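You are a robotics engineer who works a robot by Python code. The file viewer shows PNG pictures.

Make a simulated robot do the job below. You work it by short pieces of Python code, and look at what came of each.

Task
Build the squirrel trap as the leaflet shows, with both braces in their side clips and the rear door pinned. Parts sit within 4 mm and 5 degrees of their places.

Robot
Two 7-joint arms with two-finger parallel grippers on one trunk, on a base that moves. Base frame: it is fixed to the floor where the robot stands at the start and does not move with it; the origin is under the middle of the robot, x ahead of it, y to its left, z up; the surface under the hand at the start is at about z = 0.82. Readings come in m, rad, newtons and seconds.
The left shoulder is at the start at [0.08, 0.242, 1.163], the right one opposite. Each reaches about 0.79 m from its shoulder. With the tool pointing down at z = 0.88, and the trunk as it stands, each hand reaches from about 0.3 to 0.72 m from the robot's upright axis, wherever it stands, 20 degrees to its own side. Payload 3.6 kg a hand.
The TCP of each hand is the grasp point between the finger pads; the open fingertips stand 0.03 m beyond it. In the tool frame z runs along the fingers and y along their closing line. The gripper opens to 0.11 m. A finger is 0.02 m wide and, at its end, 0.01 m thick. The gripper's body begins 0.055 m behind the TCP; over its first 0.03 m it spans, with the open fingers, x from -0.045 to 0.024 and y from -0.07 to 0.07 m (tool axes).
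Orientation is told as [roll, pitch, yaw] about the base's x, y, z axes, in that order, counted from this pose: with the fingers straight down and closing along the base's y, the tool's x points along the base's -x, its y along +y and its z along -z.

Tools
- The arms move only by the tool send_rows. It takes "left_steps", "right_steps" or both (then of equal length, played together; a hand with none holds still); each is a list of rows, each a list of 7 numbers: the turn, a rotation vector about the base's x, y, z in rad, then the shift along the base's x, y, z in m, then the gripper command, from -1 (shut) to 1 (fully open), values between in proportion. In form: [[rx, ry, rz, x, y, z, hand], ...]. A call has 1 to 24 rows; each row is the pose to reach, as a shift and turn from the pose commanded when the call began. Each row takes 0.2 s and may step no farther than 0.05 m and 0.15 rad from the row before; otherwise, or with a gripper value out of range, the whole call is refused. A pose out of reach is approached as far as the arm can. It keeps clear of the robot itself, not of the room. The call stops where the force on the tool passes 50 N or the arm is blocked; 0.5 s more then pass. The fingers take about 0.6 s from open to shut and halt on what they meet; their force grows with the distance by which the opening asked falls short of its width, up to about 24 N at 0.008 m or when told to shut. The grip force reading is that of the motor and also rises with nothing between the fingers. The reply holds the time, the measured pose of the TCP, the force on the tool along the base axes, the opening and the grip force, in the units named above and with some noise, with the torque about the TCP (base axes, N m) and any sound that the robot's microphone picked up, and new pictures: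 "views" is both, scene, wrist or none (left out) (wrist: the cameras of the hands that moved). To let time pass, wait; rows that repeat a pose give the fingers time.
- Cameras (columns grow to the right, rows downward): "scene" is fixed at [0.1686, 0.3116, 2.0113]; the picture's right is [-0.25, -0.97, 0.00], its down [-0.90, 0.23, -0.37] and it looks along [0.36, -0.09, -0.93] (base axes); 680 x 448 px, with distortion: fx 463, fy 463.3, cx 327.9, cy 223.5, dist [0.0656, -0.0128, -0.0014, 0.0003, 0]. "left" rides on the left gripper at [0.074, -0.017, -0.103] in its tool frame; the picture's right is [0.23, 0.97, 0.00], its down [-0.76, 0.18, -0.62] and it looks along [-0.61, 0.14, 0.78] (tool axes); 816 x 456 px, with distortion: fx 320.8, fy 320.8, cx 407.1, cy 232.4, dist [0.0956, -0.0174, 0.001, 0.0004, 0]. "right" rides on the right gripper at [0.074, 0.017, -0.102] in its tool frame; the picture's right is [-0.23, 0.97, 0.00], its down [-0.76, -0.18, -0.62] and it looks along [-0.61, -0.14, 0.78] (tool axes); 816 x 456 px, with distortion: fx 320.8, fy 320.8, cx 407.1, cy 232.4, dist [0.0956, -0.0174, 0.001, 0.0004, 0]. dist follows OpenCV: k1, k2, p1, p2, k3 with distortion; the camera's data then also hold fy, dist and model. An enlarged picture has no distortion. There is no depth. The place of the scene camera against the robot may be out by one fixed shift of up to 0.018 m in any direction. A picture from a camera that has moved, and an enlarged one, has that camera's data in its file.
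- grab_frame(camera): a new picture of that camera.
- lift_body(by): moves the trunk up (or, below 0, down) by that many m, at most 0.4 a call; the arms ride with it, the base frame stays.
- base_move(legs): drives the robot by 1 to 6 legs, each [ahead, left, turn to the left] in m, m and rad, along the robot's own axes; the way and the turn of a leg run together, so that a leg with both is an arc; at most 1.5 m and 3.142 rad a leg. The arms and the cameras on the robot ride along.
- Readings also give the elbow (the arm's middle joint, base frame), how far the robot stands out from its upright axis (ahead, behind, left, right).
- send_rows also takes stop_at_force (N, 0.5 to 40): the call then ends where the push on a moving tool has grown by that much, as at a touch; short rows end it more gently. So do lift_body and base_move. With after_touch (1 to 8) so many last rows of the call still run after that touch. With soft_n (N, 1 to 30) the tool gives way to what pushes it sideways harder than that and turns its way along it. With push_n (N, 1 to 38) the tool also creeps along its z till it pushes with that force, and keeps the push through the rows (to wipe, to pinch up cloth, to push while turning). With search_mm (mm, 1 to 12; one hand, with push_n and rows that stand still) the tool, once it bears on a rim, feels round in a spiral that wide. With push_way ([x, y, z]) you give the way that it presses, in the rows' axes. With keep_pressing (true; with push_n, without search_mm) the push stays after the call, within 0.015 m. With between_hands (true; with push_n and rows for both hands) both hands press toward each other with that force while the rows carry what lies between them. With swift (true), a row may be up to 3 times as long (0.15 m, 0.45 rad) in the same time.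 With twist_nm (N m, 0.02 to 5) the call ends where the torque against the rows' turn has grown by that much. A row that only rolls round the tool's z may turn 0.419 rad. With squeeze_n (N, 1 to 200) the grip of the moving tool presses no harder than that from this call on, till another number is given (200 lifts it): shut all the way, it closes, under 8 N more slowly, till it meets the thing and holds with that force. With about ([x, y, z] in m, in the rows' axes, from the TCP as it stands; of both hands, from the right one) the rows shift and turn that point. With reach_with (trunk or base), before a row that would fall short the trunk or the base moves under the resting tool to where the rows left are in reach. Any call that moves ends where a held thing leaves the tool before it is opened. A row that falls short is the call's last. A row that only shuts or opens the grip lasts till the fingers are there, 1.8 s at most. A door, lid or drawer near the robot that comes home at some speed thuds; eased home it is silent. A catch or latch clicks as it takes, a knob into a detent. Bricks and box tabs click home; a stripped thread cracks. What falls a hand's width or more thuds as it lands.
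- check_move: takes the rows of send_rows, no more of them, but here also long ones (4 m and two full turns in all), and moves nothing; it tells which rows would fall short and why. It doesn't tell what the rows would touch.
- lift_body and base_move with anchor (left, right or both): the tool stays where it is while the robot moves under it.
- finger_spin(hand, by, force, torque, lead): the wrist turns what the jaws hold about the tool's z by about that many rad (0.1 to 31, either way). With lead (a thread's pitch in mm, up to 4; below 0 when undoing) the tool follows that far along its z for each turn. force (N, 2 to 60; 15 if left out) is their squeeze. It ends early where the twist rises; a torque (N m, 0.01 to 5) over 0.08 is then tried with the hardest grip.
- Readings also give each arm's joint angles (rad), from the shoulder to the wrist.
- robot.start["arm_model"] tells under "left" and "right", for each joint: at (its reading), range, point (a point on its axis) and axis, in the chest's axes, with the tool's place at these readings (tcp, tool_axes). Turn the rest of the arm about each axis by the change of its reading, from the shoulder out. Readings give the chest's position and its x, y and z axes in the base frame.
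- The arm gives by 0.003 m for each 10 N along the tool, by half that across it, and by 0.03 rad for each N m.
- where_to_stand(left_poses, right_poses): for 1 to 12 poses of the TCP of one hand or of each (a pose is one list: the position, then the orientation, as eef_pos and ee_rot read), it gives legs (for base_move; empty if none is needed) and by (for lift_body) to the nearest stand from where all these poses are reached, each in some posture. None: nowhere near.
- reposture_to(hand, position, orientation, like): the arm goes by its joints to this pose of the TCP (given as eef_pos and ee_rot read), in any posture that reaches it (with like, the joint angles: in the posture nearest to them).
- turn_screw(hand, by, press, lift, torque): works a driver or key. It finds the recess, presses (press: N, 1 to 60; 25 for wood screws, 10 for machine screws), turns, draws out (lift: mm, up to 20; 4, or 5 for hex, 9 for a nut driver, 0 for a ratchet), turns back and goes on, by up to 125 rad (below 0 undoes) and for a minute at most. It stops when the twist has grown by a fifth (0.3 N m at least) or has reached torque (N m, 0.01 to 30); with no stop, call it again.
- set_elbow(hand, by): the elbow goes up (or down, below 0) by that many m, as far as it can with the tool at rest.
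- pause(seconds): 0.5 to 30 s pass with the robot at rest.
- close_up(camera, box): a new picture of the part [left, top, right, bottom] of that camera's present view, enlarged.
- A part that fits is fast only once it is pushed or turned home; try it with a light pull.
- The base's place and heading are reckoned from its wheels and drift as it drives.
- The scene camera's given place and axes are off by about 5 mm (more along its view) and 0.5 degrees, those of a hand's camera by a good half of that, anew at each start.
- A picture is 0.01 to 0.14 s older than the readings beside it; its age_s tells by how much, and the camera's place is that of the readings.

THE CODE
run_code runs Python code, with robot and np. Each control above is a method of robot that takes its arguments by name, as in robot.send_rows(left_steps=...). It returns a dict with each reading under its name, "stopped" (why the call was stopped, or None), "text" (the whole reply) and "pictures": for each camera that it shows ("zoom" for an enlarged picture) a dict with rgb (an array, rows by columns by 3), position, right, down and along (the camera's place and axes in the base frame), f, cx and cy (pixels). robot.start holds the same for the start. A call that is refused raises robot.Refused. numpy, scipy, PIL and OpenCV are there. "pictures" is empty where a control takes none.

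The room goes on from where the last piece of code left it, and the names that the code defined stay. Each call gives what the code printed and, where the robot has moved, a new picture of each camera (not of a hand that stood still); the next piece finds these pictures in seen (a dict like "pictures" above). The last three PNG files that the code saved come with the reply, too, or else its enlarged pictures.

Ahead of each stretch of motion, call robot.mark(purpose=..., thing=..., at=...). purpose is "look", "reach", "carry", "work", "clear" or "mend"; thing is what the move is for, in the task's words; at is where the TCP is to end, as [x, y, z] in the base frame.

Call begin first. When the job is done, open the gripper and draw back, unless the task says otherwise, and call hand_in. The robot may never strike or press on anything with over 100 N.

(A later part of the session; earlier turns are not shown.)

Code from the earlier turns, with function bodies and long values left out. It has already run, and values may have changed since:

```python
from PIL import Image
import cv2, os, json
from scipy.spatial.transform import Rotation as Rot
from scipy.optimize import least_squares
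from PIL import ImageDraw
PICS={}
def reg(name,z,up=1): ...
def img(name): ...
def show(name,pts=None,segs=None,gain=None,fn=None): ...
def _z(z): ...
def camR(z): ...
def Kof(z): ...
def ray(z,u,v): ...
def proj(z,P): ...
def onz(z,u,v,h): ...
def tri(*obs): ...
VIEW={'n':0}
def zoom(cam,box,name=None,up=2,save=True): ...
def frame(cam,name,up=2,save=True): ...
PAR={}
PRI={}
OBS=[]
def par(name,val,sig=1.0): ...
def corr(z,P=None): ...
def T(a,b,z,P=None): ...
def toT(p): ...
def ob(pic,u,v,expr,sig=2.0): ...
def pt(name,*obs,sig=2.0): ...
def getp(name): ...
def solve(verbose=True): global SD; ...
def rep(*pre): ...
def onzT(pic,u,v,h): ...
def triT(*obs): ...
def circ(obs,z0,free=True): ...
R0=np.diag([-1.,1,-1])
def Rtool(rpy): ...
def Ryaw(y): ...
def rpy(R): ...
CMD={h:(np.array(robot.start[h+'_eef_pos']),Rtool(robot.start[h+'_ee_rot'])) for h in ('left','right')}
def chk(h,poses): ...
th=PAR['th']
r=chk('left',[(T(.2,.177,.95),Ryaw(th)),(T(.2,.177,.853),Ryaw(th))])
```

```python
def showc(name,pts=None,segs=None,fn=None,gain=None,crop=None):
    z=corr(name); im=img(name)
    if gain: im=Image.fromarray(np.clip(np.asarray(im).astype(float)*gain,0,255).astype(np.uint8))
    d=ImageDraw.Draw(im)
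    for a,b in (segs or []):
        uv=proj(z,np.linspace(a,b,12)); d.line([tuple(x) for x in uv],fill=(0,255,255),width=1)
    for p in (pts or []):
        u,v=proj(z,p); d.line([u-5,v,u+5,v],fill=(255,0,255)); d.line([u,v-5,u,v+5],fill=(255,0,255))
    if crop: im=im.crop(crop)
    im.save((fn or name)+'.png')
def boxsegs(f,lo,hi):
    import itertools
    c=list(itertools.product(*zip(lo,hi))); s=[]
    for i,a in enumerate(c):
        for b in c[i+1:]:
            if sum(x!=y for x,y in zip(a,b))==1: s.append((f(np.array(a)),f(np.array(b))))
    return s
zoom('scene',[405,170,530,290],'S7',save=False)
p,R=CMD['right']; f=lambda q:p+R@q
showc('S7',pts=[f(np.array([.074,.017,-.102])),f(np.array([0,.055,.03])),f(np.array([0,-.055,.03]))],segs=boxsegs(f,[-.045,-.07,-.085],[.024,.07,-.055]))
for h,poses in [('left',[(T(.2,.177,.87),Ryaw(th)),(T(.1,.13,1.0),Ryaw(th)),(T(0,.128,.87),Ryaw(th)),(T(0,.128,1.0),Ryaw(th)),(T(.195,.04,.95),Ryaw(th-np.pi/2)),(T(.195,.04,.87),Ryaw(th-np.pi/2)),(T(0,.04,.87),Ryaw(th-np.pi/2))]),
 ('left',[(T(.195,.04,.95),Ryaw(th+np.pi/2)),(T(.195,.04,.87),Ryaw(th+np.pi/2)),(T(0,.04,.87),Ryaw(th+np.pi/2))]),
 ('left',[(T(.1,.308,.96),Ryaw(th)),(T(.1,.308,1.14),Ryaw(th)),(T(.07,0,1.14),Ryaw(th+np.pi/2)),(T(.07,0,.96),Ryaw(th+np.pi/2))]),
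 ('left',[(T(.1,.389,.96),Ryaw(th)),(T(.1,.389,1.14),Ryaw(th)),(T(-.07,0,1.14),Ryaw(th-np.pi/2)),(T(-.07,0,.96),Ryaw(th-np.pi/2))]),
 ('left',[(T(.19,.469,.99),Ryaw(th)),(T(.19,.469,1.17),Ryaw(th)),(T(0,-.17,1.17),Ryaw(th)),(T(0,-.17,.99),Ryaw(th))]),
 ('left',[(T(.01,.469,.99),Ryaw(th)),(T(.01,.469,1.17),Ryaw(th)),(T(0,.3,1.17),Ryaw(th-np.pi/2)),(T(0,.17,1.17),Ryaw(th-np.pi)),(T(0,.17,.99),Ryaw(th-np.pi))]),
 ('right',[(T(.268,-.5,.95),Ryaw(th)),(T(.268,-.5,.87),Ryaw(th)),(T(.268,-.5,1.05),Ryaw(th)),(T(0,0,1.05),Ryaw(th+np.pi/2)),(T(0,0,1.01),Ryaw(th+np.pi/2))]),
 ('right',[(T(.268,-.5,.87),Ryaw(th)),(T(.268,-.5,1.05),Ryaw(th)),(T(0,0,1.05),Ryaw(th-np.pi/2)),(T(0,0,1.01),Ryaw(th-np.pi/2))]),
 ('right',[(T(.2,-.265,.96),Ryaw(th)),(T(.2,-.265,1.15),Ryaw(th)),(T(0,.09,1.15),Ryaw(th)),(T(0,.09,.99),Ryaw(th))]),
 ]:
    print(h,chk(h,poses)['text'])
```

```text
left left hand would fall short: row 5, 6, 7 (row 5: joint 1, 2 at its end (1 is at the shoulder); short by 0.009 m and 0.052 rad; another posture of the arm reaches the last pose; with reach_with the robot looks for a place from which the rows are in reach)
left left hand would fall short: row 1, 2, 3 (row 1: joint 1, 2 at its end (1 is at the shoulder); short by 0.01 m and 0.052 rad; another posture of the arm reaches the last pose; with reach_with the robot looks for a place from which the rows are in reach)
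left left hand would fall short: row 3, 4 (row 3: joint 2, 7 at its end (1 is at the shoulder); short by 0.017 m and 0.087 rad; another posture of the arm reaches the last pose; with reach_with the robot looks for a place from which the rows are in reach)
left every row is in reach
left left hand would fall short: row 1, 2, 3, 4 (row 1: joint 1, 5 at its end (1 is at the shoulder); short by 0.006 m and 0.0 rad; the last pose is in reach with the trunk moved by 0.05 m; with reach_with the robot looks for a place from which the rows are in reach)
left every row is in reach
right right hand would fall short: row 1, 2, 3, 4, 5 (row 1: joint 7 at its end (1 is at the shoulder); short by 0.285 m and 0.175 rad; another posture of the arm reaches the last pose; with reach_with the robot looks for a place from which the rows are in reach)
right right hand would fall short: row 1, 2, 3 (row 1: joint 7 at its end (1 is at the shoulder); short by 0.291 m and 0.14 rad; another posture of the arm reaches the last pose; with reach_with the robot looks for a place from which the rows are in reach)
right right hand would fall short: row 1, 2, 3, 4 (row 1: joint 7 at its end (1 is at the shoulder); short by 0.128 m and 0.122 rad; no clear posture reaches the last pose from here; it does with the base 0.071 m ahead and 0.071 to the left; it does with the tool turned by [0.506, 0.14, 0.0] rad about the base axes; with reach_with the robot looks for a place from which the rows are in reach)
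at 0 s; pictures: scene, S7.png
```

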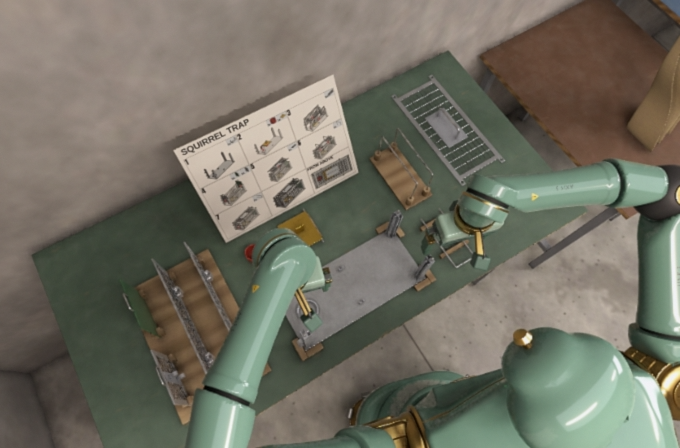

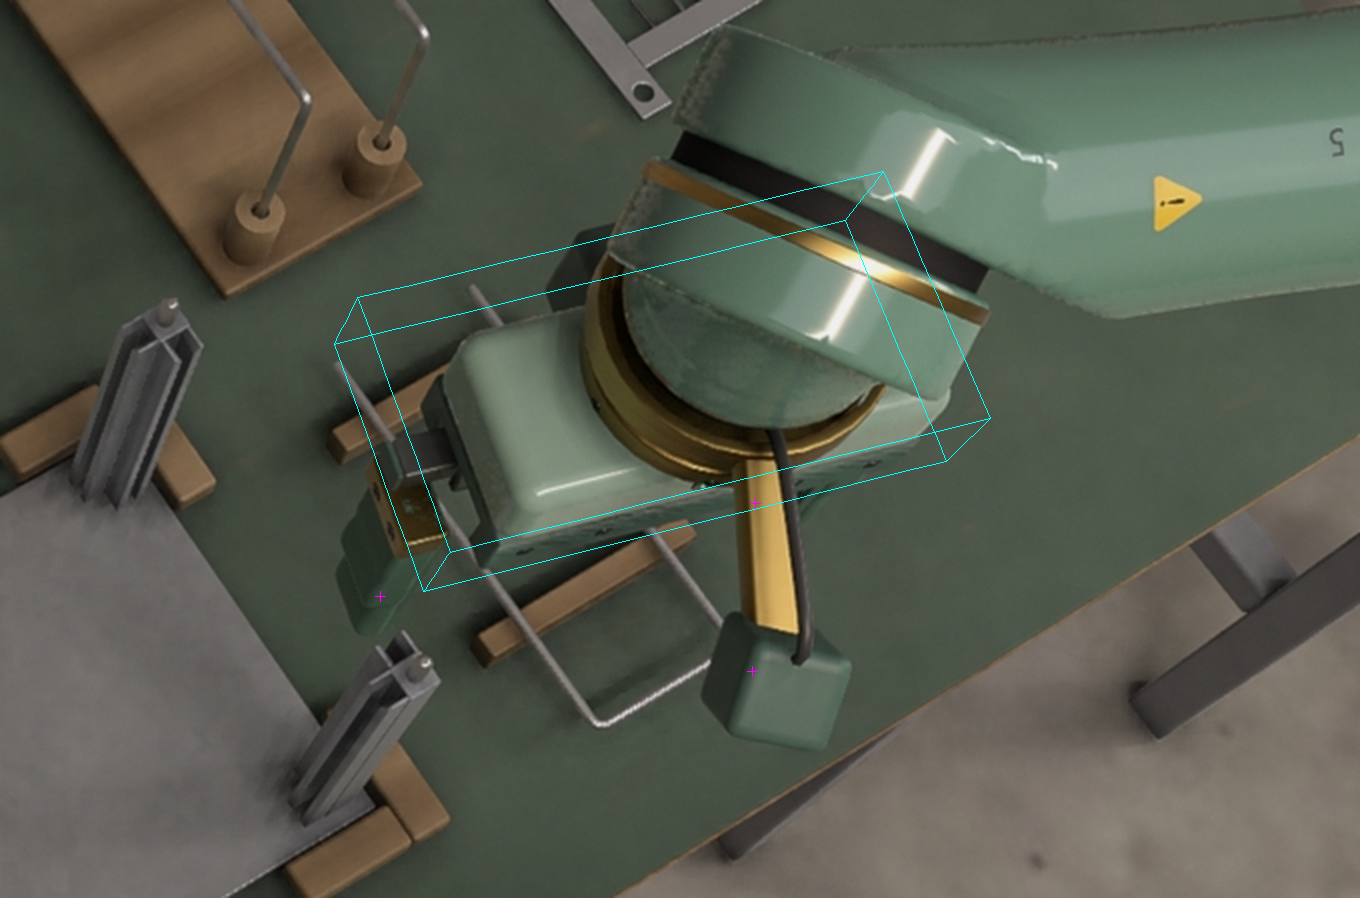

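```python
AM=robot.start['arm_model']
LAST=dict(robot.start)
def chest(st=None):
    st=st or LAST; return np.array(st['chest position']),np.array(st['chest axes']).T
def rod(ax,a):
    K=np.array([[0,-ax[2],ax[1]],[ax[2],0,-ax[0]],[-ax[1],ax[0],0]]); return np.eye(3)+np.sin(a)*K+(1-np.cos(a))*K@K
AMn={h:dict(at=np.array(AM[h]['at']),pt=np.array(AM[h]['point']),ax=np.array(AM[h]['axis'])/np.linalg.norm(AM[h]['axis'],axis=1)[:,None],tcp=np.array(AM[h]['tcp']),R=np.array(AM[h]['tool_axes']).T,rng=np.array(AM[h]['range'])) for h in AM}
def fk(h,q,ch=None,full=False):
    m=AMn[h]; t,R=ch or chest(); t=t.copy(); P=[];A=[]
    for i in range(7):
        P.append(R@m['pt'][i]+t); A.append(R@m['ax'][i])
        Ri=rod(m['ax'][i],q[i]-m['at'][i]); t=t+R@(m['pt'][i]-Ri@m['pt'][i]); R=R@Ri
    p=R@m['tcp']+t; Rt=R@m['R']
    return (p,Rt,np.array(P),np.array(A)) if full else (p,Rt)
def ik(h,p,R,q0,ch=None,it=60,center=0.0):
    m=AMn[h]; q=np.array(q0,float); lo,hi=m['rng'].T
    for k in range(it):
        pc,Rc,P,A=fk(h,q,ch,True)
        e=np.r_[p-pc,0.3*cv2.Rodrigues(R@Rc.T)[0].ravel()]
        J=np.r_[np.cross(A,pc-P).T,0.3*A.T]
        w=np.ones(7)
        for _ in range(3):
            Jw=J*w; dq=w*(Jw.T@np.linalg.solve(Jw@Jw.T+1e-4*np.eye(6),e))
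            if center:
                g=np.exp(-(q-lo)/.25)-np.exp(-(hi-q)/.25)
                dq=dq+center*(np.eye(7)-np.linalg.pinv(J)@J)@g*(k<it-8)
            bad=((q>=hi-1e-6)&(dq>0))|((q<=lo+1e-6)&(dq<0))
            if not (bad&(w>0)).any(): break
            w[bad]=0
        n=np.abs(dq).max()
        if n>.3: dq*=.3/n
        q=np.clip(q+dq,lo,hi)
        if np.linalg.norm(e)<1e-4 and not center: break
    pc,Rc,P,A=fk(h,q,ch,True)
    return q,np.linalg.norm(np.r_[p-pc,0.3*cv2.Rodrigues(R@Rc.T)[0].ravel()]),P[3]
def marg(h,q): lo,hi=AMn[h]['rng'].T; return np.minimum(q-lo,hi-q).min()
rng=np.random.default_rng(0)
def sols(h,p,R,n=40,ch=None):
    lo,hi=AMn[h]['rng'].T; out=[]
    for _ in range(n):
        q,e,el=ik(h,p,R,rng.uniform(lo,hi),ch,center=.3)
        if e<1e-3 and not any(np.abs(q-o[0]).max()<.5 for o in out): out.append((q,el))
    return sorted(out,key=lambda o:-marg(h,o[0]))
for h in ('left','right'): print(fk(h,LAST[h+'_joint angles'])[0],LAST[h+'_eef_pos'])
for nm,h,p,y in [('cup','left',T(.2,.177,.87),0),('plate','left',T(.195,.04,.87),-90),('nearpanel up','left',T(-.07,0,1.14),-90),('green','left',T(.19,.469,.99),0),('green up','left',T(0,-.17,1.16),0),('roof','right',T(.268,-.5,.87),0),('roofset','right',T(0,0,1.02),90),('brace','right',T(.2,-.265,.95),0),('brace up','right',T(0,.09,1.12),0)]:
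    print(nm,p)
    for q,el in sols(h,p,Ryaw(th+np.radians(y)))[:5]: print('   ',q.round(2),'m %.2f'%marg(h,q),el.round(2))
```

```text
[0.3785 0.3297 1.1729] [0.3793, 0.3309, 1.1722]
[ 0.4107 -0.0104  1.1328] [0.4115, -0.0097, 1.1314]
cup [0.5834 0.41   0.87  ]
    [ 1.58  0.85 -1.65  1.11  2.04 -1.61  1.03] m 0.82 [0.3  0.46 1.12]
    [ 1.08  0.67 -0.59  1.11  1.64 -2.19  1.17] m 0.67 [0.3  0.42 1.03]
    [1.1  0.   0.66 1.11 1.69 2.4  1.89] m 0.40 [0.34 0.26 1.  ]
    [ 1.12 -0.02  0.71  1.11  0.29 -2.37  0.53] m 0.38 [0.35 0.25 1.  ]
    [0.98 0.28 0.14 1.11 2.21 2.55 2.12] m 0.31 [0.32 0.33 0.98]
plate [0.6165 0.277  0.87  ]
    [ 1.56  0.57 -1.59  1.06  2.   -1.67 -0.29] m 0.86 [0.35 0.39 1.11]
    [ 1.59  0.57 -1.67  1.06 -2.08  1.63  1.86] m 0.78 [0.35 0.39 1.12]
    [ 1.18  0.43 -0.74  1.06  1.61 -2.18 -0.18] m 0.68 [0.34 0.35 1.03]
    [1.05 0.   0.13 1.06 2.05 2.5  0.74] m 0.36 [0.34 0.25 0.99]
    [ 1.84 -0.35  2.2   1.06  0.8   1.32  0.9 ] m 0.05 [0.38 0.16 1.18]
nearpanel up [0.3729 0.1653 1.14  ]
    [ 2.14  0.77 -1.44  2.12 -1.88  2.2   2.49] m 0.40 [0.3  0.44 1.26]
    [-0.57  2.41  1.2   2.12 -1.5   1.78  2.54] m 0.16 [0.26 0.43 1.34]
    [-0.6   2.4   1.24  2.12  2.75 -1.8   0.52] m 0.11 [0.26 0.43 1.34]
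    [ 2.36  0.77 -1.69  2.12  2.76 -1.98  0.69] m 0.10 [0.28 0.44 1.3 ]
green [0.493  0.6879 0.99  ]
green up [0.4872 0.0213 1.16  ]
    [ 2.18  0.21 -1.58  1.39 -1.9   2.13 -2.39] m 0.61 [0.36 0.28 1.3 ]
    [ 2.15  0.21 -1.55  1.39  2.71 -2.17  2.26] m 0.15 [0.36 0.28 1.29]
roof [ 0.836  -0.2217  0.87  ]
roofset [0.4402 0.1846 1.02  ]
brace [ 0.7057 -0.0147  0.95  ]
brace up [0.4153 0.2711 1.12  ]
at 0 s; pictures: none, as the robot has not moved
```

```python
zoom('scene',[330,230,680,448],'S8')
print('table edge',onzT('S0',940,608,.82),onzT('S0',470,895,.82),onzT('st_scene',2*33,2*256,.82),onzT('st_scene',2*449,2*51,.82),onzT('R0',610,0,.82),onzT('R0',0,437,.82))
print('base in T',toT([0,0,0]))
def pose(p,R): return list(p)+list(rpy(R))
Y=lambda d:Ryaw(PAR['th']+np.radians(d))
Lp=[pose(T(.2,.177,.87),Y(0)),pose(T(0,.128,.87),Y(0)),pose(T(.195,.04,.87),Y(-90)),pose(T(.1,.389,.96),Y(0)),pose(T(.1,.389,1.14),Y(0)),pose(T(-.07,0,1.14),Y(-90)),pose(T(.07,0,1.14),Y(90)),pose(T(.19,.469,.99),Y(0)),pose(T(.19,.469,1.16),Y(0)),pose(T(0,-.17,1.16),Y(0)),pose(T(0,-.17,.99),Y(0)),pose(T(0,.17,1.16),Y(180))]
Rp=[pose(T(.268,-.5,.87),Y(0)),pose(T(.268,-.5,1.05),Y(0)),pose(T(0,0,1.05),Y(90)),pose(T(.2,-.265,.95),Y(0)),pose(T(.2,-.315,.95),Y(0)),pose(T(0,.09,1.12),Y(0)),pose(T(0,.09,.99),Y(0))]
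print(robot.where_to_stand(left_poses=Lp)['text']); print(robot.where_to_stand(right_poses=Rp)['text']); print(robot.where_to_stand(left_poses=Lp,right_poses=Rp)['text'])
```

```text
table edge [-0.1519 -0.1115  0.82  ] [-0.1504  0.1516  0.82  ] [0.495  0.6735 0.82  ] [ 0.4968 -0.6738  0.82  ] [-0.1504 -0.2022  0.82  ] [-0.1507 -0.458   0.82  ]
base in T [-0.4741 -0.0557  0.    ]
legs: [[0.0, 0.15, 0.0], [0.0, 0.0, -0.524]]
by: 0.1
legs: [[0.225, 0.0, 0.0], [0.0, 0.0, 0.524]]
by: 0.1
legs: None
by: None
at 0 s; pictures: scene, S8.png
```

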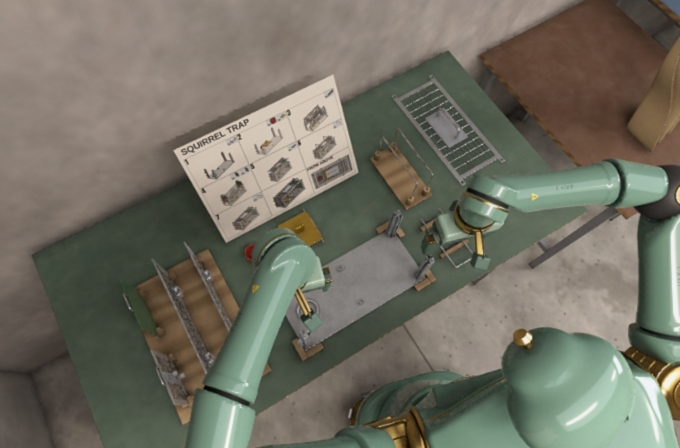

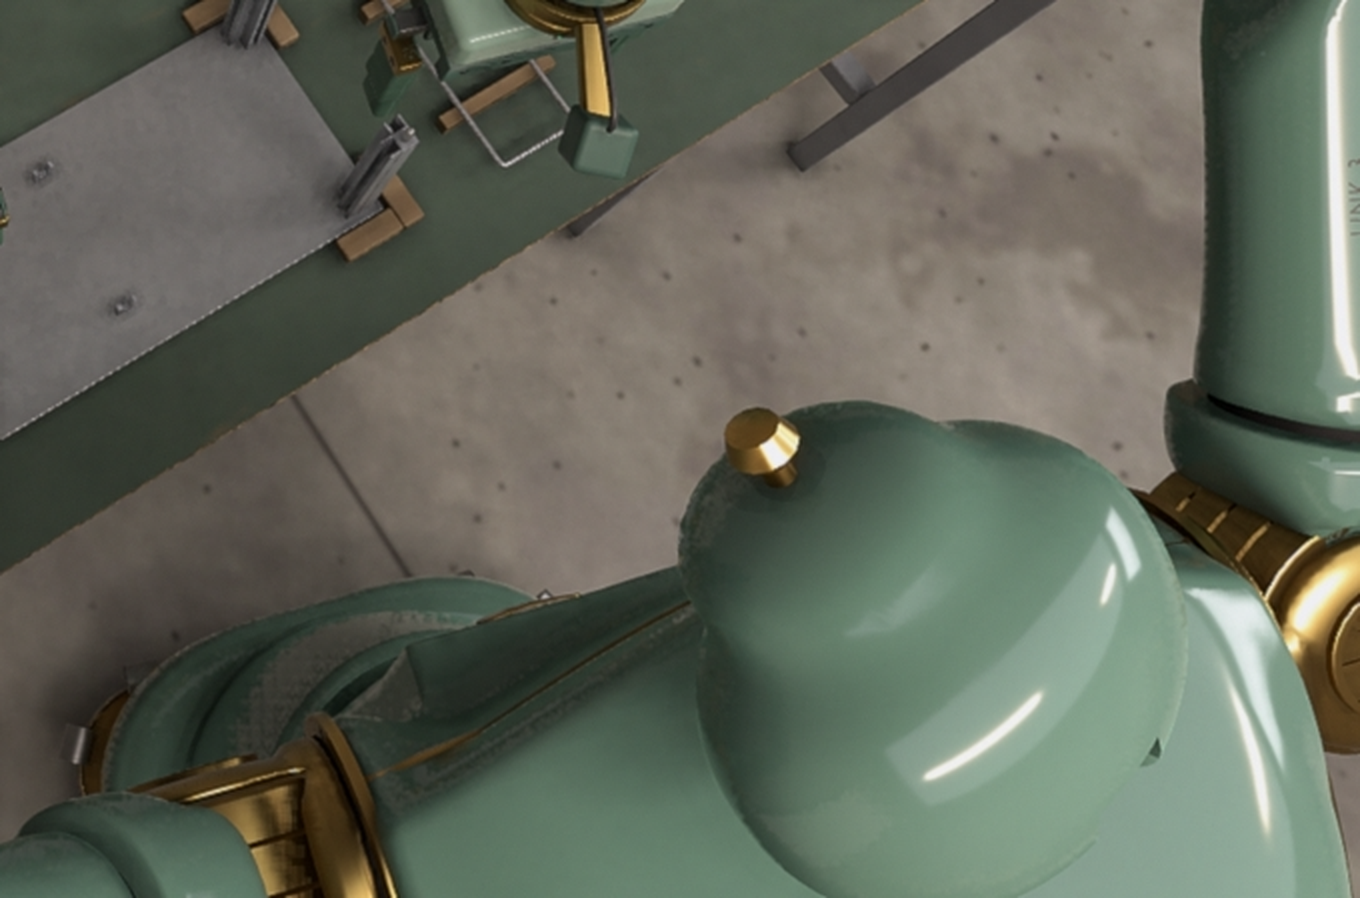

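```python
import time
def chest_at(a,b,hd,dz=0,pitch=0.167):
    # base at trap coords (a,b), heading hd (deg) relative to the bench
    y=PAR['th']+np.radians(hd); Rz=Rot.from_euler('z',y).as_matrix()
    return T(a,b,0)+Rz@np.array([0.0605*np.sin(pitch)/np.sin(.167),0,1.1663+dz]), Rz@Rot.from_euler('y',pitch).as_matrix()
def track(h,q0,keys,ch,step=.08):
    q=np.array(q0); out=[]; prev=None
    for k in keys:
        k=np.array(k,float)
        n=1 if prev is None else int(max(1,np.ceil(max(np.linalg.norm(k[:3]-prev[:3])/step,abs(k[3]-prev[3])/25))))
        for i in range(1,n+1):
            x=k if prev is None else prev+(k-prev)*i/n
            q,e,el=ik(h,T(*x[:3]),Y(x[3]),q,ch,it=40 if prev is None else 14,center=.25)
        out.append((q.copy(),e,marg(h,q),el)); prev=k
    return out
def Lkeys(s):
    K=[(.2,.177,.87,0),(0,.128,1.0,0),(0,.128,.87,0),(.195,.04,.87,s*90),(0,.04,.87,s*90),(.1,.308,.96,0),(.1,.308,1.13,0)]
    K+=[(s*.07,0,1.13,s*90),(s*.07,0,.96,s*90),(.1,.389,.96,s*180),(.1,.389,1.13,s*180),(-s*.07,0,1.13,s*90),(-s*.07,0,.96,s*90)]
    K+=[(.01,.469,.99,s*180),(.01,.469,1.15,s*180),(0,.17,1.15,0),(0,.17,.99,0),(.19,.469,.99,0),(.19,.469,1.15,0),(0,-.17,1.15,0),(0,-.17,.99,0)]
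    return K
t0=time.time()
for st in [(-.474,.03,-16,0,.167),(-.44,.03,-16,0,.167),(-.44,.0,0,0,.167),(-.42,.05,-16,.1,0.03),(-.42,.05,-30,.1,0.03),(-.40,.0,0,.1,0.03),(-.42,0.1,-30,0,.167)]:
    ch=chest_at(*st)
    for s,q0 in ((-1,[1.58,.85,-1.65,1.11,2.04,-1.61,1.03]),(1,[1.59,.85,-1.67,1.06,-2.08,1.63,-2.9])):
        o=track('left',q0,Lkeys(s),ch)
        print(st,s,' '.join('X' if e>2e-3 else '%d'%min(9,m*10) for q,e,m,el in o))
print(time.time()-t0)
```

```text
(-0.474, 0.03, -16, 0, 0.167) -1 8 4 4 7 6 7 1 1 4 7 1 2 6 6 X 0 3 1 2 X X
(-0.474, 0.03, -16, 0, 0.167) 1 1 4 4 7 6 0 X 7 8 7 4 5 4 6 X 3 3 X X 2 3
(-0.44, 0.03, -16, 0, 0.167) -1 8 2 3 8 5 6 1 1 3 7 0 2 6 5 0 0 2 3 1 X X
(-0.44, 0.03, -16, 0, 0.167) 1 2 2 3 7 5 1 X 7 8 7 2 4 3 5 2 3 2 X X X X
(-0.44, 0.0, 0, 0, 0.167) -1 6 5 5 2 7 7 2 1 5 7 2 2 5 6 0 1 4 4 X 0 0
(-0.44, 0.0, 0, 0, 0.167) 1 X 5 5 2 6 0 X 5 5 7 6 6 5 7 3 3 4 X X 0 0
(-0.42, 0.05, -16, 0.1, 0.03) -1 8 4 6 X 8 8 5 4 5 8 5 5 7 6 4 4 4 8 6 2 2
(-0.42, 0.05, -16, 0.1, 0.03) 1 1 4 5 X X 1 1 7 7 7 6 5 5 6 5 4 4 X X 2 2
(-0.42, 0.05, -30, 0.1, 0.03) -1 9 2 4 9 6 6 4 3 3 7 5 4 7 4 2 1 1 7 4 X X
(-0.42, 0.05, -30, 0.1, 0.03) 1 3 2 4 7 4 3 0 4 5 7 6 3 3 4 3 1 1 X X X X
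(-0.4, 0.0, 0, 0.1, 0.03) -1 X 6 8 X X X X X X X X X X X X X X X X X X
(-0.4, 0.0, 0, 0.1, 0.03) 1 X 5 5 X X 1 X 5 5 8 7 5 6 7 6 4 5 X X 0 0
(-0.42, 0.1, -30, 0, 0.167) -1 8 1 1 9 3 3 X 1 2 4 0 0 0 2 X 0 0 4 0 X X
(-0.42, 0.1, -30, 0, 0.167) 1 5 1 1 6 3 2 X 7 6 4 3 4 2 2 2 2 0 X X X X
18.40447473526001
at 0 s; pictures: none, as the robot has not moved
```

```python
t0=time.time()
for st in [(-.42,.03,-16,.06,.1),(-.42,.03,-16,.06,.167),(-.42,.03,-16,.06,0.03),(-.42,.02,-8,.06,.1),(-.42,.0,-8,.06,.1),(-.42,.0,-16,.06,.1),(-.40,.02,-16,.08,.07),(-.42,.02,-16,.1,.1),(-.42,.02,-8,.1,.1)]:
    ch=chest_at(*st)
    for s,q0 in ((-1,[1.58,.85,-1.65,1.11,2.04,-1.61,1.03]),):
        o=track('left',q0,Lkeys(s),ch)
        print(st,s,' '.join('X' if e>2e-3 else '%d'%min(9,m*10) for q,e,m,el in o))
ch=chest_at(-.42,.02,-16,.06,.1)
for k,o in zip(Lkeys(-1),track('left',[1.58,.85,-1.65,1.11,2.04,-1.61,1.03],Lkeys(-1),ch)): print(k,o[0].round(2),round(o[1],3),toT(o[3]).round(2))
for k in [(0,-.33,1.1,90),(0,-.33,1.1,0),(0,-.33,1.1,-90),(0,-.33,1.1,180)]:
    print(k)
    for q,el in sols('right',T(*k[:3]),Y(k[3]),ch=ch)[:3]: print('   ',q.round(2),'m %.2f'%marg('right',q),toT(el).round(2))
```

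```text
(-0.42, 0.03, -16, 0.06, 0.1) -1 9 3 4 7 6 6 3 3 3 7 3 3 8 5 2 2 2 1 2 X X
(-0.42, 0.03, -16, 0.06, 0.167) -1 9 2 3 8 5 5 3 3 3 6 3 3 7 4 2 2 1 3 2 X X
(-0.42, 0.03, -16, 0.06, 0.03) -1 9 4 5 6 7 7 3 3 4 8 3 3 8 6 2 2 3 7 5 2 3
(-0.42, 0.02, -8, 0.06, 0.1) -1 8 4 5 4 7 8 3 3 4 8 3 3 6 6 2 3 3 7 5 1 1
(-0.42, 0.0, -8, 0.06, 0.1) -1 8 4 5 5 7 8 3 3 4 8 3 3 7 7 2 3 3 7 5 2 2
(-0.42, 0.0, -16, 0.06, 0.1) -1 9 2 4 8 5 7 3 3 3 8 3 3 7 6 2 2 2 1 2 X X
(-0.4, 0.02, -16, 0.08, 0.07) -1 9 2 4 7 6 6 4 3 3 7 4 4 8 5 3 2 2 1 2 X X
(-0.42, 0.02, -16, 0.1, 0.1) -1 9 3 5 7 6 7 4 3 4 8 4 5 8 6 4 2 2 8 5 3 3
(-0.42, 0.02, -8, 0.1, 0.1) -1 7 4 6 1 8 8 5 4 5 9 5 5 6 6 4 4 4 8 6 1 1
(0.2, 0.177, 0.87, 0) [ 1.35  0.72 -1.58  1.19  1.87 -1.53  1.22] 0.0 [-0.02  0.35  1.15]
(0, 0.128, 1.0, 0) [ 1.61  0.97 -1.63  2.22  2.05 -1.82  2.1 ] 0.0 [-0.04  0.41  1.21]
(0, 0.128, 0.87, 0) [ 1.26  0.91 -1.65  2.06  1.63 -1.6   1.97] 0.0 [-0.05  0.4   1.14]
(0.195, 0.04, 0.87, -90) [ 1.29  0.37 -1.4   0.98  1.77 -1.68 -0.18] 0.0 [-0.01  0.24  1.12]
(0, 0.04, 0.87, -90) [ 1.21  0.63 -1.56  1.91  1.67 -1.75  0.55] 0.0 [-0.02  0.32  1.11]
(0.1, 0.308, 0.96, 0) [ 1.34  1.31 -1.42  1.83  1.97 -1.72  1.32] 0.0 [-0.12  0.49  1.19]
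(0.1, 0.308, 1.13, 0) [ 1.79  1.3  -1.4   1.81  2.52 -2.32  1.66] 0.0 [-0.11  0.49  1.24]
(-0.07, 0, 1.13, -90) [ 1.89  0.5  -1.47  2.13  2.52 -2.01  1.02] 0.0 [0.   0.28 1.29]
(-0.07, 0, 0.96, -90) [ 1.47  0.5  -1.62  2.15  1.93 -1.87  0.96] 0.0 [0.   0.28 1.17]
(0.1, 0.389, 0.96, -180) [ 1.16  1.45 -1.25  1.73  1.99 -1.68 -2.07] 0.0 [-0.16  0.51  1.2 ]
(0.1, 0.389, 1.13, -180) [ 1.56  1.43 -1.14  1.71  2.53 -2.42 -1.65] 0.0 [-0.15  0.51  1.23]
(0.07, 0, 1.13, -90) [ 1.97  0.5  -1.68  1.65  2.47 -1.93  0.48] 0.0 [-0.    0.28  1.31]
(0.07, 0, 0.96, -90) [ 1.57  0.51 -1.66  1.67  1.99 -1.73  0.41] 0.0 [0.01 0.28 1.19]
(0.01, 0.469, 0.99, -180) [ 1.38  1.83 -1.49  1.93  2.05 -1.62 -2.27] 0.0 [-0.26  0.55  1.24]
(0.01, 0.469, 1.15, -180) [ 1.28  1.82 -0.89  1.87  2.6  -2.3  -1.92] 0.0 [-0.26  0.55  1.26]
(0, 0.17, 1.15, 0) [-0.33  2.31  0.6   2.19  2.58 -1.48  1.6 ] 0.0 [-0.13  0.42  1.42]
(0, 0.17, 0.99, 0) [-0.81  2.27  0.61  2.26  1.96 -1.17  1.76] 0.0 [-0.06  0.41  1.34]
(0.19, 0.469, 0.99, 0) [-0.96  2.05  0.5   1.09  2.48 -1.39  0.44] 0.0 [-0.08  0.46  1.28]
(0.19, 0.469, 1.15, 0) [-0.68  2.07  0.63  1.    2.6  -1.93  0.67] 0.0 [-0.1   0.46  1.33]
(0, -0.17, 1.15, 0) [-1.15  2.57  1.53  1.95  2.31 -1.57  2.12] 0.157 [-0.01  0.3   1.31]
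(0, -0.17, 0.99, 0) [-1.15  2.57  1.18  2.04  2.01 -1.16  2.  ] 0.174 [-0.    0.31  1.3 ]
(0, -0.33, 1.1, 90)
    [ 1.82  0.74 -1.57  1.65 -2.14  2.04  1.53] m 0.72 [-0.25 -0.48  1.26]
    [ 1.88  0.74 -1.65  1.65  2.37 -1.97 -0.29] m 0.49 [-0.25 -0.48  1.27]
    [-0.94  2.49  1.02  1.65  2.45 -1.6  -0.54] m 0.08 [-0.25 -0.46  1.34]
(0, -0.33, 1.1, 0)
    [ 1.78  0.74 -1.52  1.65  2.37 -2.08  1.35] m 0.49 [-0.25 -0.48  1.25]
    [ 1.56  0.7  -1.2   1.65 -2.54  2.39  2.88] m 0.12 [-0.24 -0.47  1.21]
    [-0.94  2.49  1.02  1.65  2.45 -1.6   1.03] m 0.08 [-0.25 -0.46  1.34]
(0, -0.33, 1.1, -90)
    [ 1.89  0.74 -1.67  1.65 -2.05  1.96 -1.58] m 0.81 [-0.25 -0.48  1.28]
    [ 2.11  0.69 -1.98  1.65  2.42 -1.71  2.68] m 0.32 [-0.25 -0.47  1.32]
    [-0.92  2.5   0.98  1.65 -1.61  1.57 -1.49] m 0.07 [-0.26 -0.45  1.35]
(0, -0.33, 1.1, 180)
    [ 1.86  0.74 -1.63  1.65 -2.08  1.99 -0.02] m 0.78 [-0.25 -0.48  1.27]
    [ 1.85  0.74 -1.62  1.65  2.37 -2.   -1.84] m 0.49 [-0.25 -0.48  1.27]
    [-0.95  2.48  1.03  1.65  2.45 -1.61 -2.1 ] m 0.08 [-0.25 -0.46  1.34]
at 0 s; pictures: none, as the robot has not moved
```

```python
STAND=0
for k in ('cx','cy','th'): PAR[k+'0']=PAR.pop(k); PRI[k+'0']=PRI.pop(k)
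for z in PICS.values(): z['stand']=0
def T(a,b,z,P=None,st=None):
    P=P or PAR; st=STAND if st is None else st; c,s=np.cos(P[f'th{st}']),np.sin(P[f'th{st}'])
    return np.array([P[f'cx{st}']+a*c-b*s,P[f'cy{st}']+a*s+b*c,z])
def toT(p,st=None):
    st=STAND if st is None else st
    c,s=np.cos(PAR[f'th{st}']),np.sin(PAR[f'th{st}']); x,y=p[0]-PAR[f'cx{st}'],p[1]-PAR[f'cy{st}']
    return np.array([x*c+y*s,-x*s+y*c,p[2]])
def TH(): return PAR[f'th{STAND}']
def RT(): return Rot.from_euler('z',TH()).as_matrix()
Y=lambda d:Ryaw(TH()+np.radians(d))
def newstand():
    global STAND
    STAND+=1
    for k,s in (('cx',.02),('cy',.02),('th',.03)): par(f'{k}{STAND}',PAR[f'{k}{STAND-1}'],s)
def camT(z,P=None):
    # corrected camera, in trap coordinates
    P=P or PAR; z=_z(z); o=corr(z,P); st=z['stand']; c,s=np.cos(P[f'th{st}']),np.sin(P[f'th{st}'])
    M=np.array([[c,s,0],[-s,c,0],[0,0,1]])
    o['position']=M@(o['position']-np.array([P[f'cx{st}'],P[f'cy{st}'],0]))
    for k in ('right','down','along'): o[k]=M@o[k]
    return o
def onzT(pic,u,v,h): return onz(camT(pic),u,v,h)
def onT(pic,u,v,ax,val):
    o,d=ray(camT(pic),u,v); return o+d*(val-o[ax])/d[ax]
def triT(*obs):
    p,e=tri(*[(camT(o[0]),o[1],o[2]) for o in obs]); return p,[float(x) for x in e]
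def pt(name,*obs,sig=2.0):
    if name+'_a' not in PAR:
        for k,x in zip('abz',triT(*obs)[0]): par(f'{name}_{k}',x)
    for o in obs: ob(*o,f'({name}_a,{name}_b,{name}_z)',sig)
def solve():
    global SD
    from scipy.sparse import lil_matrix
    names=list(PAR); ix={n:i for i,n in enumerate(names)}; x=np.array([PAR[n] for n in names]); mu=np.array([PRI[n][0] for n in names]); sg=np.array([PRI[n][1] for n in names])
    bypic={}
    for o in OBS: bypic.setdefault(o[0],[]).append(o)
    def rp(pic,P):
        L=bypic[pic]; pts=np.array([eval(o[4],{'np':np},P) for o in L],float)
        return ((proj(camT(pic,P),pts)-np.array([o[1:3] for o in L]))/np.array([[o[5]] for o in L])).ravel()
    deps={}
    for pic,L in bypic.items():
        z=PICS[pic]; d=set(n for o in L for n in o[4].co_names if n in ix)
        d|={f"{z['cam']}_{k}{i}" for k in 'tr' for i in range(3)}|{f"{k}{z['stand']}" for k in ('cx','cy','th')}
        d|={n for n in (f"{z['view']}_v{k}{i}" for k in 'tr' for i in range(3)) if n in ix}
        deps[pic]=sorted(d)
    for it in range(8):
        P=dict(zip(names,x)); H=np.diag(1/sg**2); g=(x-mu)/sg**2; rs={}
        for pic in bypic:
            r=rp(pic,P); rs[pic]=r; J=np.zeros((len(r),len(deps[pic])))
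            for j,n in enumerate(deps[pic]):
                v=P[n]; P[n]=v+1e-6; J[:,j]=(rp(pic,P)-r)/1e-6; P[n]=v
            w=1/np.sqrt(1+(r/2.5)**2) if it>1 else np.ones(len(r)); id_=[ix[n] for n in deps[pic]]
            H[np.ix_(id_,id_)]+=J.T@(J*w[:,None]); g[id_]+=J.T@(r*w)
        x=x-np.linalg.solve(H,g)
    PAR.update(dict(zip(names,map(float,x)))); SD=dict(zip(names,np.sqrt(np.diag(np.linalg.inv(H)))))
    print('rms (sigma units) %.2f'%np.sqrt(np.mean(np.concatenate(list(rs.values()))**2)))
    for pic,L in bypic.items():
        for o,e in zip(L,rs[pic].reshape(-1,2)):
            if np.hypot(*e)>2.8: print('  big',o[:4],(e*o[5]).round(1))
def _tag(z,cam):
    z['cam']=cam; z['view']=cam+(str(VIEW['n']) if cam!='scene' else '0'); z['stand']=STAND if cam!='scene' else 0
    if cam!='scene': z['tcp']=(np.array(LAST[cam+'_eef_pos']),Rtool(LAST[cam+'_ee_rot']))
def zoom(cam,box,name=None,up=2,save=True):
    r=robot.close_up(camera=cam,box=[int(b) for b in box]); z=reg(name,r['pictures']['zoom'],up); _tag(z,cam)
    if save: show(name)
    return z
def frame(cam,name,up=2,save=False):
    r=robot.grab_frame(camera=cam); z=reg(name,r['pictures'][cam],up); _tag(z,cam)
    if save: show(name)
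    return z
def zoomat(cam,pts,name,w=136,save=False,pad=15):
    z=frame(cam,'_tmp',1); uv=proj(camT(z),np.array(pts,float).reshape(-1,3)); H,W=z['rgb'].shape[:2]
    lo,hi=uv.min(0)-pad,uv.max(0)+pad; c=(lo+hi)/2; w=min(W,max(w,hi[0]-lo[0],(hi[1]-lo[1])*W/H)); h=w*H/W
    x0=np.clip(c[0]-w/2,0,W-w); y0=np.clip(c[1]-h/2,0,H-h)
    return zoom(cam,[x0,y0,x0+w,y0+h],name,save=save)
def showc(name,pts=None,segs=None,fn=None,gain=None,crop=None):
    z=camT(name); im=img(name)
    if gain: im=Image.fromarray(np.clip(np.asarray(im).astype(float)*gain,0,255).astype(np.uint8))
    d=ImageDraw.Draw(im)
    for a,b in (segs or []):
        uv=proj(z,np.linspace(a,b,12)); d.line([tuple(x) for x in uv],fill=(0,255,255),width=1)
    for p in (pts or []):
        u,v=proj(z,np.array(p,float)); d.line([u-5,v,u+5,v],fill=(255,0,255)); d.line([u,v-5,u,v+5],fill=(255,0,255))
    if crop: im=im.crop(crop)
    im.save((fn or name)+'.png')
def upd(r):
    LAST.update({k:v for k,v in r.items() if k not in('pictures',)}); VIEW['n']+=1; return r
def cur(h): return np.array(LAST[h+'_eef_pos']),Rtool(LAST[h+'_ee_rot'])
def st(h):
    p,R=cur(h); e=np.degrees(Rot.from_matrix(RT().T@R@R0.T).as_euler('xyz'))
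    print(h,'T',toT(p).round(4),'rpy',e.round(2),'F(T)',(RT().T@np.array(LAST[h+'_force'])).round(1),'M(T)',(RT().T@np.array(LAST[h+'_ft_torque'])).round(2),'open',LAST[h+'_opening'],'gf',LAST[h+'_grip_force'],'q',np.round(LAST[h+'_joint angles'],2),'stopped',LAST['stopped'])
solve()
robot.mark(purpose='reach',thing='bait cup',at=list(T(.2,.177,.868)))
r=upd(robot.base_move(legs=[[0.04,0.063,0.14]])); print(r['text'])
newstand()
r=upd(robot.lift_body(by=0.06)); print(r['text'])
```

```text
rms (sigma units) 0.45
time_s: 1.7
left_eef_pos: [0.3661, 0.4454, 1.1732]
left_ee_rot: [0.001, -0.002, 0.141]
left_force: [0.3, -0.3, -0.8]
left_ft_torque: [0.01, -0.02, 0.01]
left_opening: 0.1097
left_grip_force: 0.1
left_joint angles: [0.072, 2.274, 0.394, 2.014, 2.861, -1.782, 1.143]
left_elbow: [0.097, 0.5522, 1.3709]
right_eef_pos: [0.4452, 0.113, 1.1327]
right_ee_rot: [0.001, 0.001, 0.138]
right_force: [0.3, -0.5, 0.3]
right_ft_torque: [-0.01, 0.01, -0.01]
right_opening: 0.1097
right_grip_force: 0.1
right_joint angles: [2.239, 0.257, -1.63, 1.724, -1.696, 1.908, -2.304]
right_elbow: [0.426, -0.1762, 1.3107]
trunk travel left (down, up): [-0.279, 0.484]
robot x, y, heading: [0.0367, 0.0707, 0.142]
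stands out: [0.471, 0.303, 0.551, 0.347]
chest position: [0.0966, 0.0744, 1.1663]
chest axes: [[0.9765, 0.1365, -0.1666], [-0.1384, 0.9904, 0.0003], [0.1651, 0.0228, 0.986]]
time_s: 3.0
left_eef_pos: [0.3681, 0.4463, 1.2306]
left_ee_rot: [0.001, 0.0, 0.139]
left_force: [-0.2, 0.7, 0.3]
left_ft_torque: [0.03, -0.02, -0.01]
left_opening: 0.1097
left_grip_force: 0.0
left_joint angles: [-0.03, 2.335, 0.377, 1.955, 2.859, -1.723, 1.066]
left_elbow: [0.0916, 0.5388, 1.4429]
right_eef_pos: [0.4465, 0.1137, 1.1916]
right_ee_rot: [-0.001, 0.003, 0.138]
right_force: [0.4, 0.4, 0.4]
right_ft_torque: [-0.02, 0.0, 0.02]
right_opening: 0.1097
right_grip_force: 0.1
right_joint angles: [2.225, 0.237, -1.71, 1.658, -1.635, 1.854, -2.358]
right_elbow: [0.4032, -0.1726, 1.3802]
trunk travel left (down, up): [-0.339, 0.424]
robot x, y, heading: [0.0367, 0.0705, 0.14]
stands out: [0.472, 0.303, 0.538, 0.346]
chest position: [0.0785, 0.0728, 1.2262]
chest axes: [[0.9838, 0.1373, -0.1155], [-0.1383, 0.9904, -0.0002], [0.1144, 0.0162, 0.9933]]
at 3 s; pictures: scene, right, left
```

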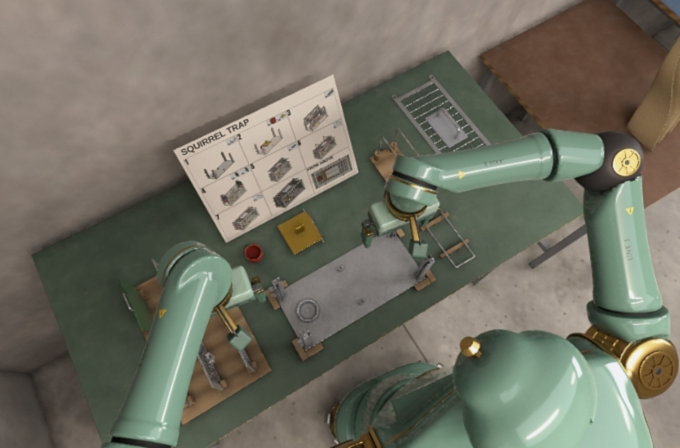

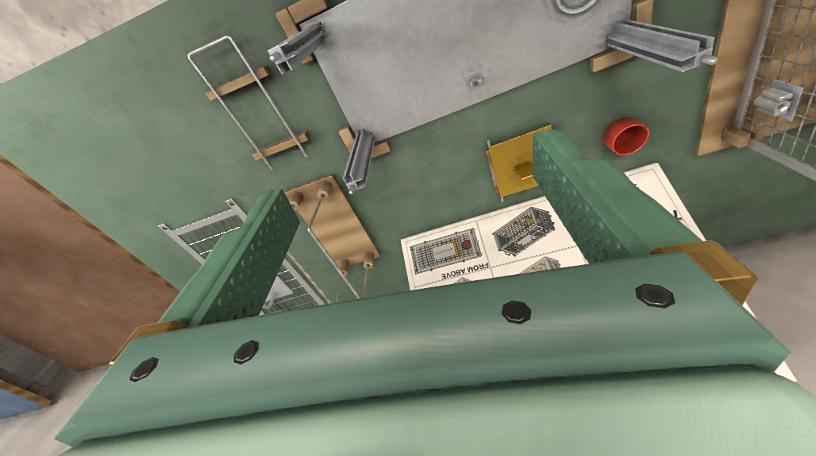

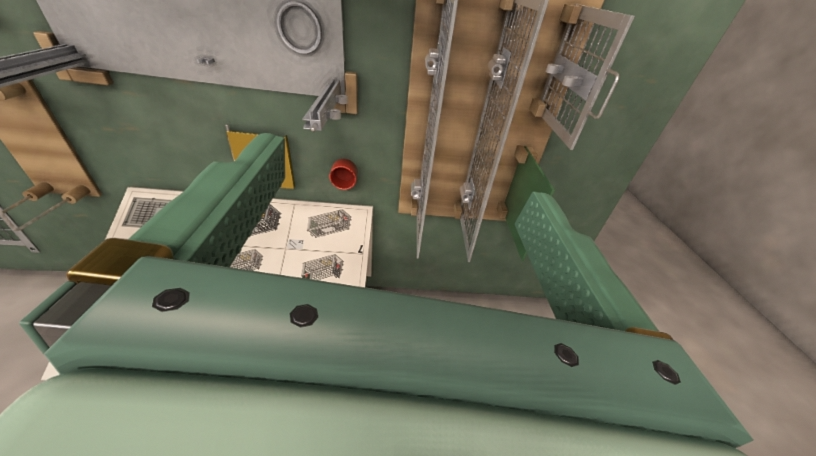

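```python
MOS={}
def ev(e): return np.array(eval(e,{'np':np},dict(PAR)),float) if isinstance(e,str) else np.array(e,float)
def mosaic(name,items,ts=130,up=2,cols=6,gain=1.0,mark=True,w=None):
    # items: (cam, expr); tiles ts px of a 6x enlargement
    tiles=[]; fr={}
    for i,(cam,e) in enumerate(items):
        if cam not in fr: fr[cam]=dict(frame(cam,'_f'+cam,1))
        p=ev(e); z0=fr[cam]; H,W=z0['rgb'].shape[:2]; u,v=proj(camT(z0),p)
        if not(0<u<W and 0<v<H): print('out of view',cam,e); continue
        ww=w or W/6; hh=ww*H/W; x0=np.clip(u-ww/2,0,W-ww); y0=np.clip(v-hh/2,0,H-hh)
        nm=f'{name}_{len(tiles)}'; z=zoom(cam,[x0,y0,x0+ww,y0+hh],nm,up=1,save=False)
        u,v=proj(camT(z),p); x0=int(round(u-ts/2)); y0=int(round(v-ts/2))
        z['rgb']=np.asarray(Image.fromarray(z['rgb']).crop((x0,y0,x0+ts,y0+ts))); z['cx']-=x0; z['cy']-=y0; z['up']=up
        tiles.append((nm,e))
    S=ts*up; cols=min(cols,len(tiles)); rows=(len(tiles)+cols-1)//cols; im=Image.new('RGB',(cols*S,rows*S)); d=ImageDraw.Draw(im)
    for i,(nm,e) in enumerate(tiles):
        t=img(nm); a=np.asarray(t).astype(float); t=Image.fromarray(np.clip(a*gain*min(1.8,200/max(np.percentile(a,98),1)),0,255).astype(np.uint8))
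        x,y=(i%cols)*S,(i//cols)*S; im.paste(t,(x,y)); d.rectangle([x,y,x+S,y+S],outline=(0,0,0)); d.text((x+4,y+3),f'{i} {PICS[nm]["cam"][0]} {e}'[:42],fill=(255,255,0))
        if mark:
            u,v=proj(camT(nm),ev(e)); d.ellipse([x+u-1.5,y+v-1.5,x+u+1.5,y+v+1.5],fill=(255,0,255))
    MOS[name]=(tiles,S,cols); im.save(name+'.png')
def mclick(name,u,v):
    tiles,S,cols=MOS[name]; i=int(v//S)*cols+int(u//S); return tiles[i][0],u%S,v%S
def mob(name,L,sig=2.0):
    tiles,S,cols=MOS[name]
    for x in L:
        u,v=x[:2]; i=int(v//S)*cols+int(u//S); ob(tiles[i][0],u%S,v%S,x[2] if len(x)>2 else tiles[i][1],sig)
E=lambda n:f'({n}_a,{n}_b,{n}_z)'
PEG={'NL':'(-pa,pb,zpeg)','FL':'(pa,pb,zpeg)','NR':'(-pa,-pb,zpeg)','FR':'(pa,-pb,zpeg)'}
def newpt(n,p):
    for k,x in zip('abz',p): par(f'{n}_{k}',x)
pt('c1f',('S3',976,329),('L3',695,662),sig=3); pt('c2f',('S3',736,459),('L3',873,656),sig=3); pt('c2n',('S4',876,303),('L5',1233,405)); newpt('c1n',(.0105,.2986,.897)); ob('L5',472,443,E('c1n'))
pt('p1f',('S3',787,80),('L3',733,880),sig=3); newpt('p2f',(.264,.389,.967)); ob('S3',535,211,E('p2f'),3)
pt('rdf',('S4',402,244),('L3',1326,484),sig=3); pt('rdn',('S4',596,686),('L3',1596,30),sig=3)
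print([robot.grab_frame(camera='left')['pictures']['left']['position'] for _ in range(3)])
mosaic('M1',[('left',PEG['FL']),('left','(fa,fb+fw,zf)'),('left',E('axN')),('left',E('plFL')),('left',E('c1f')),('left',E('c1n')),('left',E('c2f')),('left',E('c2n')),('left',E('p1f')),('left',E('p2f')),('left',E('rdf')),('left',E('rdn')),
 ('right',PEG['NR']),('right',PEG['FR']),('right',PEG['FL']),('right','(fa,fb+fw,zf)'),('right',E('pinL')),('right',E('rh')),('right',E('plNR')),('right',E('plFR')),('scene',PEG['FL']),('scene','(fa,fb+fw,zf)'),('scene',E('plNL')),('scene','(qa,qb,zpan)')])
```

```text
[array([0.2964, 0.4189, 1.3333]), array([0.2964, 0.4189, 1.3333]), array([0.2964, 0.4189, 1.3333])]
at 3 s; pictures: M1.png
```

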